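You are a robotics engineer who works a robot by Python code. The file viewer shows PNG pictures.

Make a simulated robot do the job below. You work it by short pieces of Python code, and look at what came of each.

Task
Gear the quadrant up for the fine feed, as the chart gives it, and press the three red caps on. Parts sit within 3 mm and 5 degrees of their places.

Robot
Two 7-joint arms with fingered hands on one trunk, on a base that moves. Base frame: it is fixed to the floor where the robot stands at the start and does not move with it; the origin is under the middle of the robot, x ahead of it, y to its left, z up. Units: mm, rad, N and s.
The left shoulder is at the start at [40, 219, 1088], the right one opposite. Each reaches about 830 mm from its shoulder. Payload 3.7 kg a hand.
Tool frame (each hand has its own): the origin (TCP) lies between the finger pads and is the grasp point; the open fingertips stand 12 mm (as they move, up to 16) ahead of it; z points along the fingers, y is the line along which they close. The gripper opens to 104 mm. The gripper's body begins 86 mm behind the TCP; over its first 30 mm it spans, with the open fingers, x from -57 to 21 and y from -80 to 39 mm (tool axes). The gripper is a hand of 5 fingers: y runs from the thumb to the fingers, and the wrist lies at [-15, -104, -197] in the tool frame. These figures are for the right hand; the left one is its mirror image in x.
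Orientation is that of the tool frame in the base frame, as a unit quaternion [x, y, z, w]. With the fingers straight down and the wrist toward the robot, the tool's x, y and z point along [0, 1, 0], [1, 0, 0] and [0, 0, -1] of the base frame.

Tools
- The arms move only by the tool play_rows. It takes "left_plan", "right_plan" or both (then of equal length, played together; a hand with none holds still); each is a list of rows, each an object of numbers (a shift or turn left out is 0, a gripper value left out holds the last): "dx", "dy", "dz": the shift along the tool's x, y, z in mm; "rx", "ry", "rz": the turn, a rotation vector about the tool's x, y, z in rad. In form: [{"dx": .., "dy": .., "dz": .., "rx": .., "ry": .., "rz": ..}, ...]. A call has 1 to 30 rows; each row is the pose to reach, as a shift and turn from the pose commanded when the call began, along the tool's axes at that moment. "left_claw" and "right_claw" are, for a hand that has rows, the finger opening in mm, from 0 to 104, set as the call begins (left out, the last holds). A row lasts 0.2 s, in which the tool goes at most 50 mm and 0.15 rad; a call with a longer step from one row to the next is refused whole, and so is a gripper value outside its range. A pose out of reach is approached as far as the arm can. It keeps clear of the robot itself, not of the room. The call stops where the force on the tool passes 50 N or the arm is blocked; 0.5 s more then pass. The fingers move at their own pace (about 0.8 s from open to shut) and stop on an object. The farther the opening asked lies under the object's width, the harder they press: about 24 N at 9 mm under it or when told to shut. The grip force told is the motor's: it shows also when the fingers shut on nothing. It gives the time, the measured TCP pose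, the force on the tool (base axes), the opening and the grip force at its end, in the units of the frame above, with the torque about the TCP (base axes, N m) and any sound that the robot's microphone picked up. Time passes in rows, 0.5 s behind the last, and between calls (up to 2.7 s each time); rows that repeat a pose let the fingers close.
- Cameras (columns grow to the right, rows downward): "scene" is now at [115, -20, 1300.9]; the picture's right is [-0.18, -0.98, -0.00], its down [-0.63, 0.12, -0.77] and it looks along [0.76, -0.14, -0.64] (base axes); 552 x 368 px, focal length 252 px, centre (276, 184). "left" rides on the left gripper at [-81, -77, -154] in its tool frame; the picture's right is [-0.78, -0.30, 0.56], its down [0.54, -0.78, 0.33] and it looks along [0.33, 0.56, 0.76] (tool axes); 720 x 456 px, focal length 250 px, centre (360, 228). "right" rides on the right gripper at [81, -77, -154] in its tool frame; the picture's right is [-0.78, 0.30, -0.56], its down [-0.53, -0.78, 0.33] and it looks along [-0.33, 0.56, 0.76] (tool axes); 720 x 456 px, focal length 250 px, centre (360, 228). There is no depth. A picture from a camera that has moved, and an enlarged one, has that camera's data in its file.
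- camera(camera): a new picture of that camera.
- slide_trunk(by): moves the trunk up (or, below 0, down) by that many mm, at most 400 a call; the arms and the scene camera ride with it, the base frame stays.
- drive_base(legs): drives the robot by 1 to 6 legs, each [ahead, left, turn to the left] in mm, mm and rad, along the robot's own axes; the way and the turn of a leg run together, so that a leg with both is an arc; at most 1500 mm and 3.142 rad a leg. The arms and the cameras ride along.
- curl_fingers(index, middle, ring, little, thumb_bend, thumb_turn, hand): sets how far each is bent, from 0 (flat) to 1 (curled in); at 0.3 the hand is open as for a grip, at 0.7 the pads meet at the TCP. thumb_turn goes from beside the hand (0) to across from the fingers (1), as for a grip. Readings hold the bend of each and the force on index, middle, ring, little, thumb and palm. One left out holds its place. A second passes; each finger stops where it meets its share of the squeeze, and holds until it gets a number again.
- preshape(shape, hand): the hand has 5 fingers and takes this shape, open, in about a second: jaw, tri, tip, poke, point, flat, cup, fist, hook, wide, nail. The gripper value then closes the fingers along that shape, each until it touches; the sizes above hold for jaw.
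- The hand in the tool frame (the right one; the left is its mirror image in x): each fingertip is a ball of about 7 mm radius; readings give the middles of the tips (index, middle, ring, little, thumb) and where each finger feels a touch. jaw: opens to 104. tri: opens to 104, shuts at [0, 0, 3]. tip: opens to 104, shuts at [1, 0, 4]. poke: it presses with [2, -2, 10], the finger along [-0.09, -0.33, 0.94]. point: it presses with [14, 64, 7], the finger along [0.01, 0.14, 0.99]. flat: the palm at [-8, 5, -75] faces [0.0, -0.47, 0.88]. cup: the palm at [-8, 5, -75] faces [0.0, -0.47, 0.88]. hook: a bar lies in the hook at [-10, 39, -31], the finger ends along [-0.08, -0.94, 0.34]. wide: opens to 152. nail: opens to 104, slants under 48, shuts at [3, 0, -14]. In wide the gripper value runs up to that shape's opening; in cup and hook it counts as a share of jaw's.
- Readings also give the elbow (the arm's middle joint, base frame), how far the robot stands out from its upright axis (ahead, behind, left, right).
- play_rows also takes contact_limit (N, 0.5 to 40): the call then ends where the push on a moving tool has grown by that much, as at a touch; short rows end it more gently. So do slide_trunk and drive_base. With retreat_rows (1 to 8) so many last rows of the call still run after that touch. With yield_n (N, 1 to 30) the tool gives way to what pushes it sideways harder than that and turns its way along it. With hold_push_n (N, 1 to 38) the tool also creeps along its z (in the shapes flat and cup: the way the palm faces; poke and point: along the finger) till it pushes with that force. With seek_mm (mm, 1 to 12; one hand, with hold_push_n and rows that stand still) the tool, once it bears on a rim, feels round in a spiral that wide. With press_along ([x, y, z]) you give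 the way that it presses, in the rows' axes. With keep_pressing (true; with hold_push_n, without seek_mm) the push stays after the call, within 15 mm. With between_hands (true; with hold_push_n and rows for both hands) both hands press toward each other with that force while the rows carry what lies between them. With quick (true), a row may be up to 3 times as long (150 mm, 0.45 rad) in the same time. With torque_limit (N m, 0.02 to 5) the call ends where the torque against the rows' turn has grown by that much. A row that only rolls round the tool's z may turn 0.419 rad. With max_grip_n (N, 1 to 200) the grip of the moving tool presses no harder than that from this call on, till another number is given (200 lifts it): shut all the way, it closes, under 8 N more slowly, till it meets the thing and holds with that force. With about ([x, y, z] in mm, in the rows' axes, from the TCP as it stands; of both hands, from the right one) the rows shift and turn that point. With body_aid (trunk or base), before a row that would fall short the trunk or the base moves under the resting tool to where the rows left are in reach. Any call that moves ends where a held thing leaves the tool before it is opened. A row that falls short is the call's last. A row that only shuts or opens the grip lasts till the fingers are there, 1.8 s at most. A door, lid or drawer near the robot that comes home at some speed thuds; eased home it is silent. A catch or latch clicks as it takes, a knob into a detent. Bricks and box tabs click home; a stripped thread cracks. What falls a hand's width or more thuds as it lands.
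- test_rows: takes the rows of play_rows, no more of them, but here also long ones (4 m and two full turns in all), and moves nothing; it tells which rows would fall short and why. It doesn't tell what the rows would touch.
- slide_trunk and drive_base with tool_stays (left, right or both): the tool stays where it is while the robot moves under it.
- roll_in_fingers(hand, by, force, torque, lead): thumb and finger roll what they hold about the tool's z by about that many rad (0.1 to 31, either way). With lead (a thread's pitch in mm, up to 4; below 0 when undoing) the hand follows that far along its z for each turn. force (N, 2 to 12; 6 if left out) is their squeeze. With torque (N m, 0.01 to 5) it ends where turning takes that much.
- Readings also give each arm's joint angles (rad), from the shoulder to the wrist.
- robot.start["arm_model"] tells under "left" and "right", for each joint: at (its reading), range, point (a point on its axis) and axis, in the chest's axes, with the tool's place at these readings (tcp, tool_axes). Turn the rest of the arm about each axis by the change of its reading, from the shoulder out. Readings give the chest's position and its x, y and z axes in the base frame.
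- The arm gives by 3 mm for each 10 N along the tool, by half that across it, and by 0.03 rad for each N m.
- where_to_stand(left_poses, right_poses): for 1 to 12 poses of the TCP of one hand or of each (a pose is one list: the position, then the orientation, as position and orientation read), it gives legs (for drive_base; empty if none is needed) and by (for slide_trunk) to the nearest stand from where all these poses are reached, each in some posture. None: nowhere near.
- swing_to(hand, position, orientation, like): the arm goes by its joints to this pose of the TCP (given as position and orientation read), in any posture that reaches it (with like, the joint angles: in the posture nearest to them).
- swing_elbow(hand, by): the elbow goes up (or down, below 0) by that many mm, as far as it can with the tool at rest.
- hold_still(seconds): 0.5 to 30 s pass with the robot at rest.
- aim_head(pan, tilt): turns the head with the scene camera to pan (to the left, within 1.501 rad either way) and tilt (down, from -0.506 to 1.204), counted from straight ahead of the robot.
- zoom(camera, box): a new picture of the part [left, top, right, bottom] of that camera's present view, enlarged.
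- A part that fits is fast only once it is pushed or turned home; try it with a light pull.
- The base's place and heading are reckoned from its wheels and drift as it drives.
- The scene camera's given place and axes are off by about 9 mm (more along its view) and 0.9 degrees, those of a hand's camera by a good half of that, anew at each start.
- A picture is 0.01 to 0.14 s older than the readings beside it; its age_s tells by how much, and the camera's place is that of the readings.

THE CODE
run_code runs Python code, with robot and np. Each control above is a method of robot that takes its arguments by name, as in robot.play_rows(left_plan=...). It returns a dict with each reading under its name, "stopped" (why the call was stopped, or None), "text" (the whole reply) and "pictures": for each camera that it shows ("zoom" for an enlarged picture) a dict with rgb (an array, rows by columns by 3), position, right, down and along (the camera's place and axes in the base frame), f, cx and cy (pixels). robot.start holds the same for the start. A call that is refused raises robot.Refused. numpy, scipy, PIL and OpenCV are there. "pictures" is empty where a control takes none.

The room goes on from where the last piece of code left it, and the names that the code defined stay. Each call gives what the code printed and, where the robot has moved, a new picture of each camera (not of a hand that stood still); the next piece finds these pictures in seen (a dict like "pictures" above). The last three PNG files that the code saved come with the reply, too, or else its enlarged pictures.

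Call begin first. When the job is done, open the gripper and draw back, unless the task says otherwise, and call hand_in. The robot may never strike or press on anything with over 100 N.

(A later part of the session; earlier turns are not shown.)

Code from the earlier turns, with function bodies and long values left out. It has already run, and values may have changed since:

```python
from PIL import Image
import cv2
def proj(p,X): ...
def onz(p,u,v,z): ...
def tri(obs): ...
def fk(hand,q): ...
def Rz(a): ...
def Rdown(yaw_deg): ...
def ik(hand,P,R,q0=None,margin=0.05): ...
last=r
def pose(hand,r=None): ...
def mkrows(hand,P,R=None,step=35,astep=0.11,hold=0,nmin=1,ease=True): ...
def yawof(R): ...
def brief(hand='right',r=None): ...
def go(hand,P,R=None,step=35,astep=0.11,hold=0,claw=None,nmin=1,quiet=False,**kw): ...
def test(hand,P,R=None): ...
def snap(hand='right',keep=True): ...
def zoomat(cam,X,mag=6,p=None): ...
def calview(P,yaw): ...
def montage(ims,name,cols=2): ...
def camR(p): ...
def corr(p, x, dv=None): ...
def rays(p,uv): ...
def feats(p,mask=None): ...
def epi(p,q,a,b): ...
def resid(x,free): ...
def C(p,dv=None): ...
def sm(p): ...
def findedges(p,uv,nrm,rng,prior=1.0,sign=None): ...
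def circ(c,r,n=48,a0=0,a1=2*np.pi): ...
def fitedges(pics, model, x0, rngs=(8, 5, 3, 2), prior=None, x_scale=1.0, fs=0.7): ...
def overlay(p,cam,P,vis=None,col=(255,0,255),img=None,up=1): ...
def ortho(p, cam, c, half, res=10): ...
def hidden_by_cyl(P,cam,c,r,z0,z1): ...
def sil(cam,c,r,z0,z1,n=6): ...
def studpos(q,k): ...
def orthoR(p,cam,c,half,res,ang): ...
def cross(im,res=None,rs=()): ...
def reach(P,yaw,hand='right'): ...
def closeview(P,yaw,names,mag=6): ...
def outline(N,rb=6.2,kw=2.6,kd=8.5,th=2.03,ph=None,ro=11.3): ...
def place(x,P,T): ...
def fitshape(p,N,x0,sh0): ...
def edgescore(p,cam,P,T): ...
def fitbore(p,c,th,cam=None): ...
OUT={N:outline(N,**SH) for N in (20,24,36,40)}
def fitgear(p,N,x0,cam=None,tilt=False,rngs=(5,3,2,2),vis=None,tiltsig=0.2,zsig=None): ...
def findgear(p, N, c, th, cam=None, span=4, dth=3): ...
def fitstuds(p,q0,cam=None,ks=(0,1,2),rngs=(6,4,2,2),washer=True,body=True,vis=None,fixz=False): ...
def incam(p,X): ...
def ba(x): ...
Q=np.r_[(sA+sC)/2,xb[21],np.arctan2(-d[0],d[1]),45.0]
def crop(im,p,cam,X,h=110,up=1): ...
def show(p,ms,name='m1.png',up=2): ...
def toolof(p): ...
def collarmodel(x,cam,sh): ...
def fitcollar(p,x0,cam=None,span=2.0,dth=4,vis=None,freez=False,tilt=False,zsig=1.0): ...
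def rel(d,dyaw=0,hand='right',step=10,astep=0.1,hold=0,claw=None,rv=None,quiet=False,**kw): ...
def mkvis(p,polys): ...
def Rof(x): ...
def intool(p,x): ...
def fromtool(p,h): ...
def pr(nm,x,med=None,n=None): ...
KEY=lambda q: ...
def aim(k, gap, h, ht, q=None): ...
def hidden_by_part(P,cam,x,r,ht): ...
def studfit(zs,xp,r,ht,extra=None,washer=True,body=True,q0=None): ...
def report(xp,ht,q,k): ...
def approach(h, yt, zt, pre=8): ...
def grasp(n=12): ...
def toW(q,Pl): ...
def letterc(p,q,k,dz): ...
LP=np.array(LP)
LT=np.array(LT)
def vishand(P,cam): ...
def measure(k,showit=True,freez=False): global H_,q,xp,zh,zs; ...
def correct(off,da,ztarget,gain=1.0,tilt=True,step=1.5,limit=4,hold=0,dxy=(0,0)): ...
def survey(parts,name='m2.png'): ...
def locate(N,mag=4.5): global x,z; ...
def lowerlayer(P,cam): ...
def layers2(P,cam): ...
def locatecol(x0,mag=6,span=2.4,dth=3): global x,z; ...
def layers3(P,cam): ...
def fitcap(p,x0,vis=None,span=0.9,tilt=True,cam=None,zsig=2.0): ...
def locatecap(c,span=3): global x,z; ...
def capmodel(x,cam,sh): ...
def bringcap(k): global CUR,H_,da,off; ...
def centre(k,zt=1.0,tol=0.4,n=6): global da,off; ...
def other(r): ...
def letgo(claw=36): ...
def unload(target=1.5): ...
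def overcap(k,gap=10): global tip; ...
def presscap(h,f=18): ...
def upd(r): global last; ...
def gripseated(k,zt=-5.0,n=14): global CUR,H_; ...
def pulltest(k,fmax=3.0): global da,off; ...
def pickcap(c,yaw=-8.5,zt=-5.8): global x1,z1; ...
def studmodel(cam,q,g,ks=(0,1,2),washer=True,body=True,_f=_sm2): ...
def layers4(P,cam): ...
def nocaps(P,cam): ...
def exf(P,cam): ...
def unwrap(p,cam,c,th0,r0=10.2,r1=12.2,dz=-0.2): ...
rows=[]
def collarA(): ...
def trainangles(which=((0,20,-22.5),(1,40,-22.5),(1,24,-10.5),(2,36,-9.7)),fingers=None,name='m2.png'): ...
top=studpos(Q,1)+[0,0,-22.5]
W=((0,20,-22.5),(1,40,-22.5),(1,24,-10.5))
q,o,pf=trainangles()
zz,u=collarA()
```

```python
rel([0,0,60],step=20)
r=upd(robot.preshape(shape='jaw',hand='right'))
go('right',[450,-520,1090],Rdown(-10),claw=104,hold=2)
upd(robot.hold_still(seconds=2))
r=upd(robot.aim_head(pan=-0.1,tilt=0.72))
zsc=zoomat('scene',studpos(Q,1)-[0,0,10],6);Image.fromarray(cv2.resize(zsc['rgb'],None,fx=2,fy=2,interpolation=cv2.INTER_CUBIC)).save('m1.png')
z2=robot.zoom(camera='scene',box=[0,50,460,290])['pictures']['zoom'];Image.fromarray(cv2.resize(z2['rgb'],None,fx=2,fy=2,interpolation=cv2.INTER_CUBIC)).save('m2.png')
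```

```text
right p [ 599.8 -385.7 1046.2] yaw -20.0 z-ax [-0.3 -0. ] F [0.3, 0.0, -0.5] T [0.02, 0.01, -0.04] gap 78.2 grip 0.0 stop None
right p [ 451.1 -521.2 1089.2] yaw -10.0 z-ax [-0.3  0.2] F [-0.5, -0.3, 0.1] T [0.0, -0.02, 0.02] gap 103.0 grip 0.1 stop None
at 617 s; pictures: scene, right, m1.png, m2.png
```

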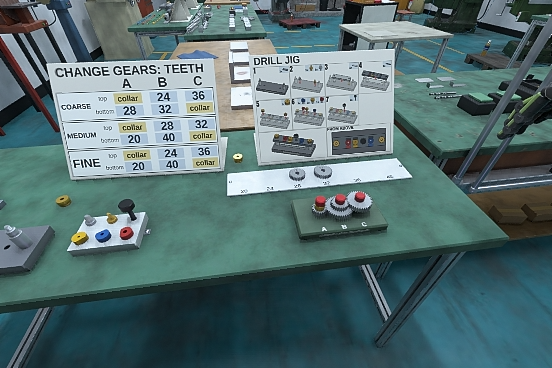

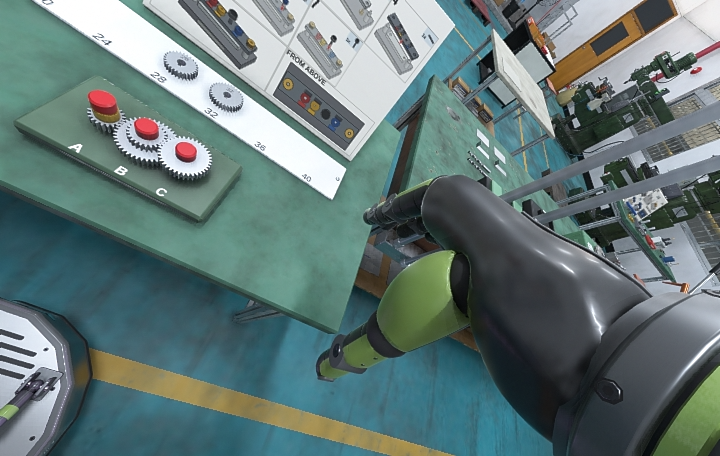

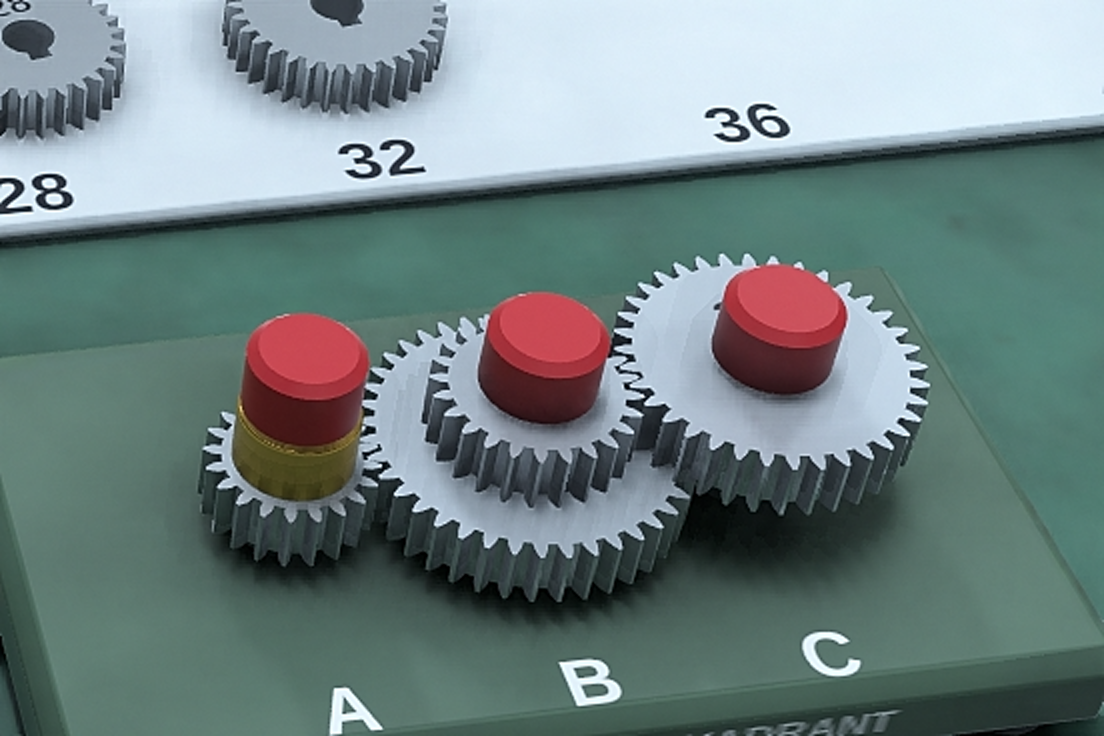

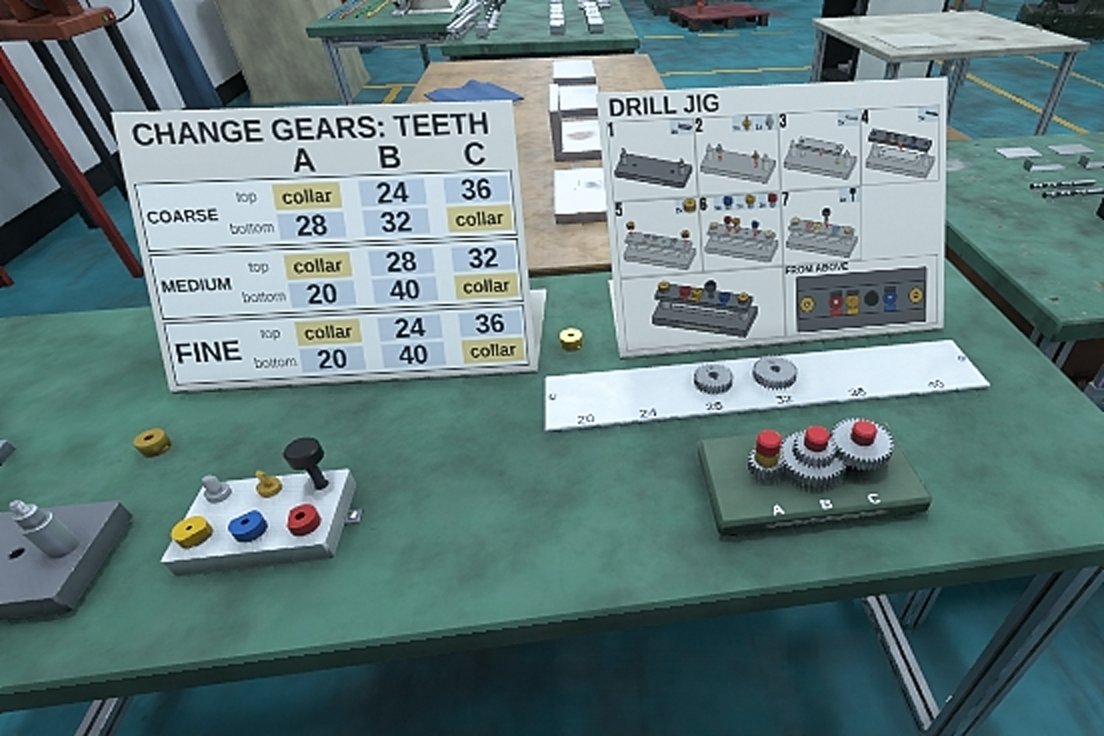

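Request:
hand_in()

```text
Handed in.
```

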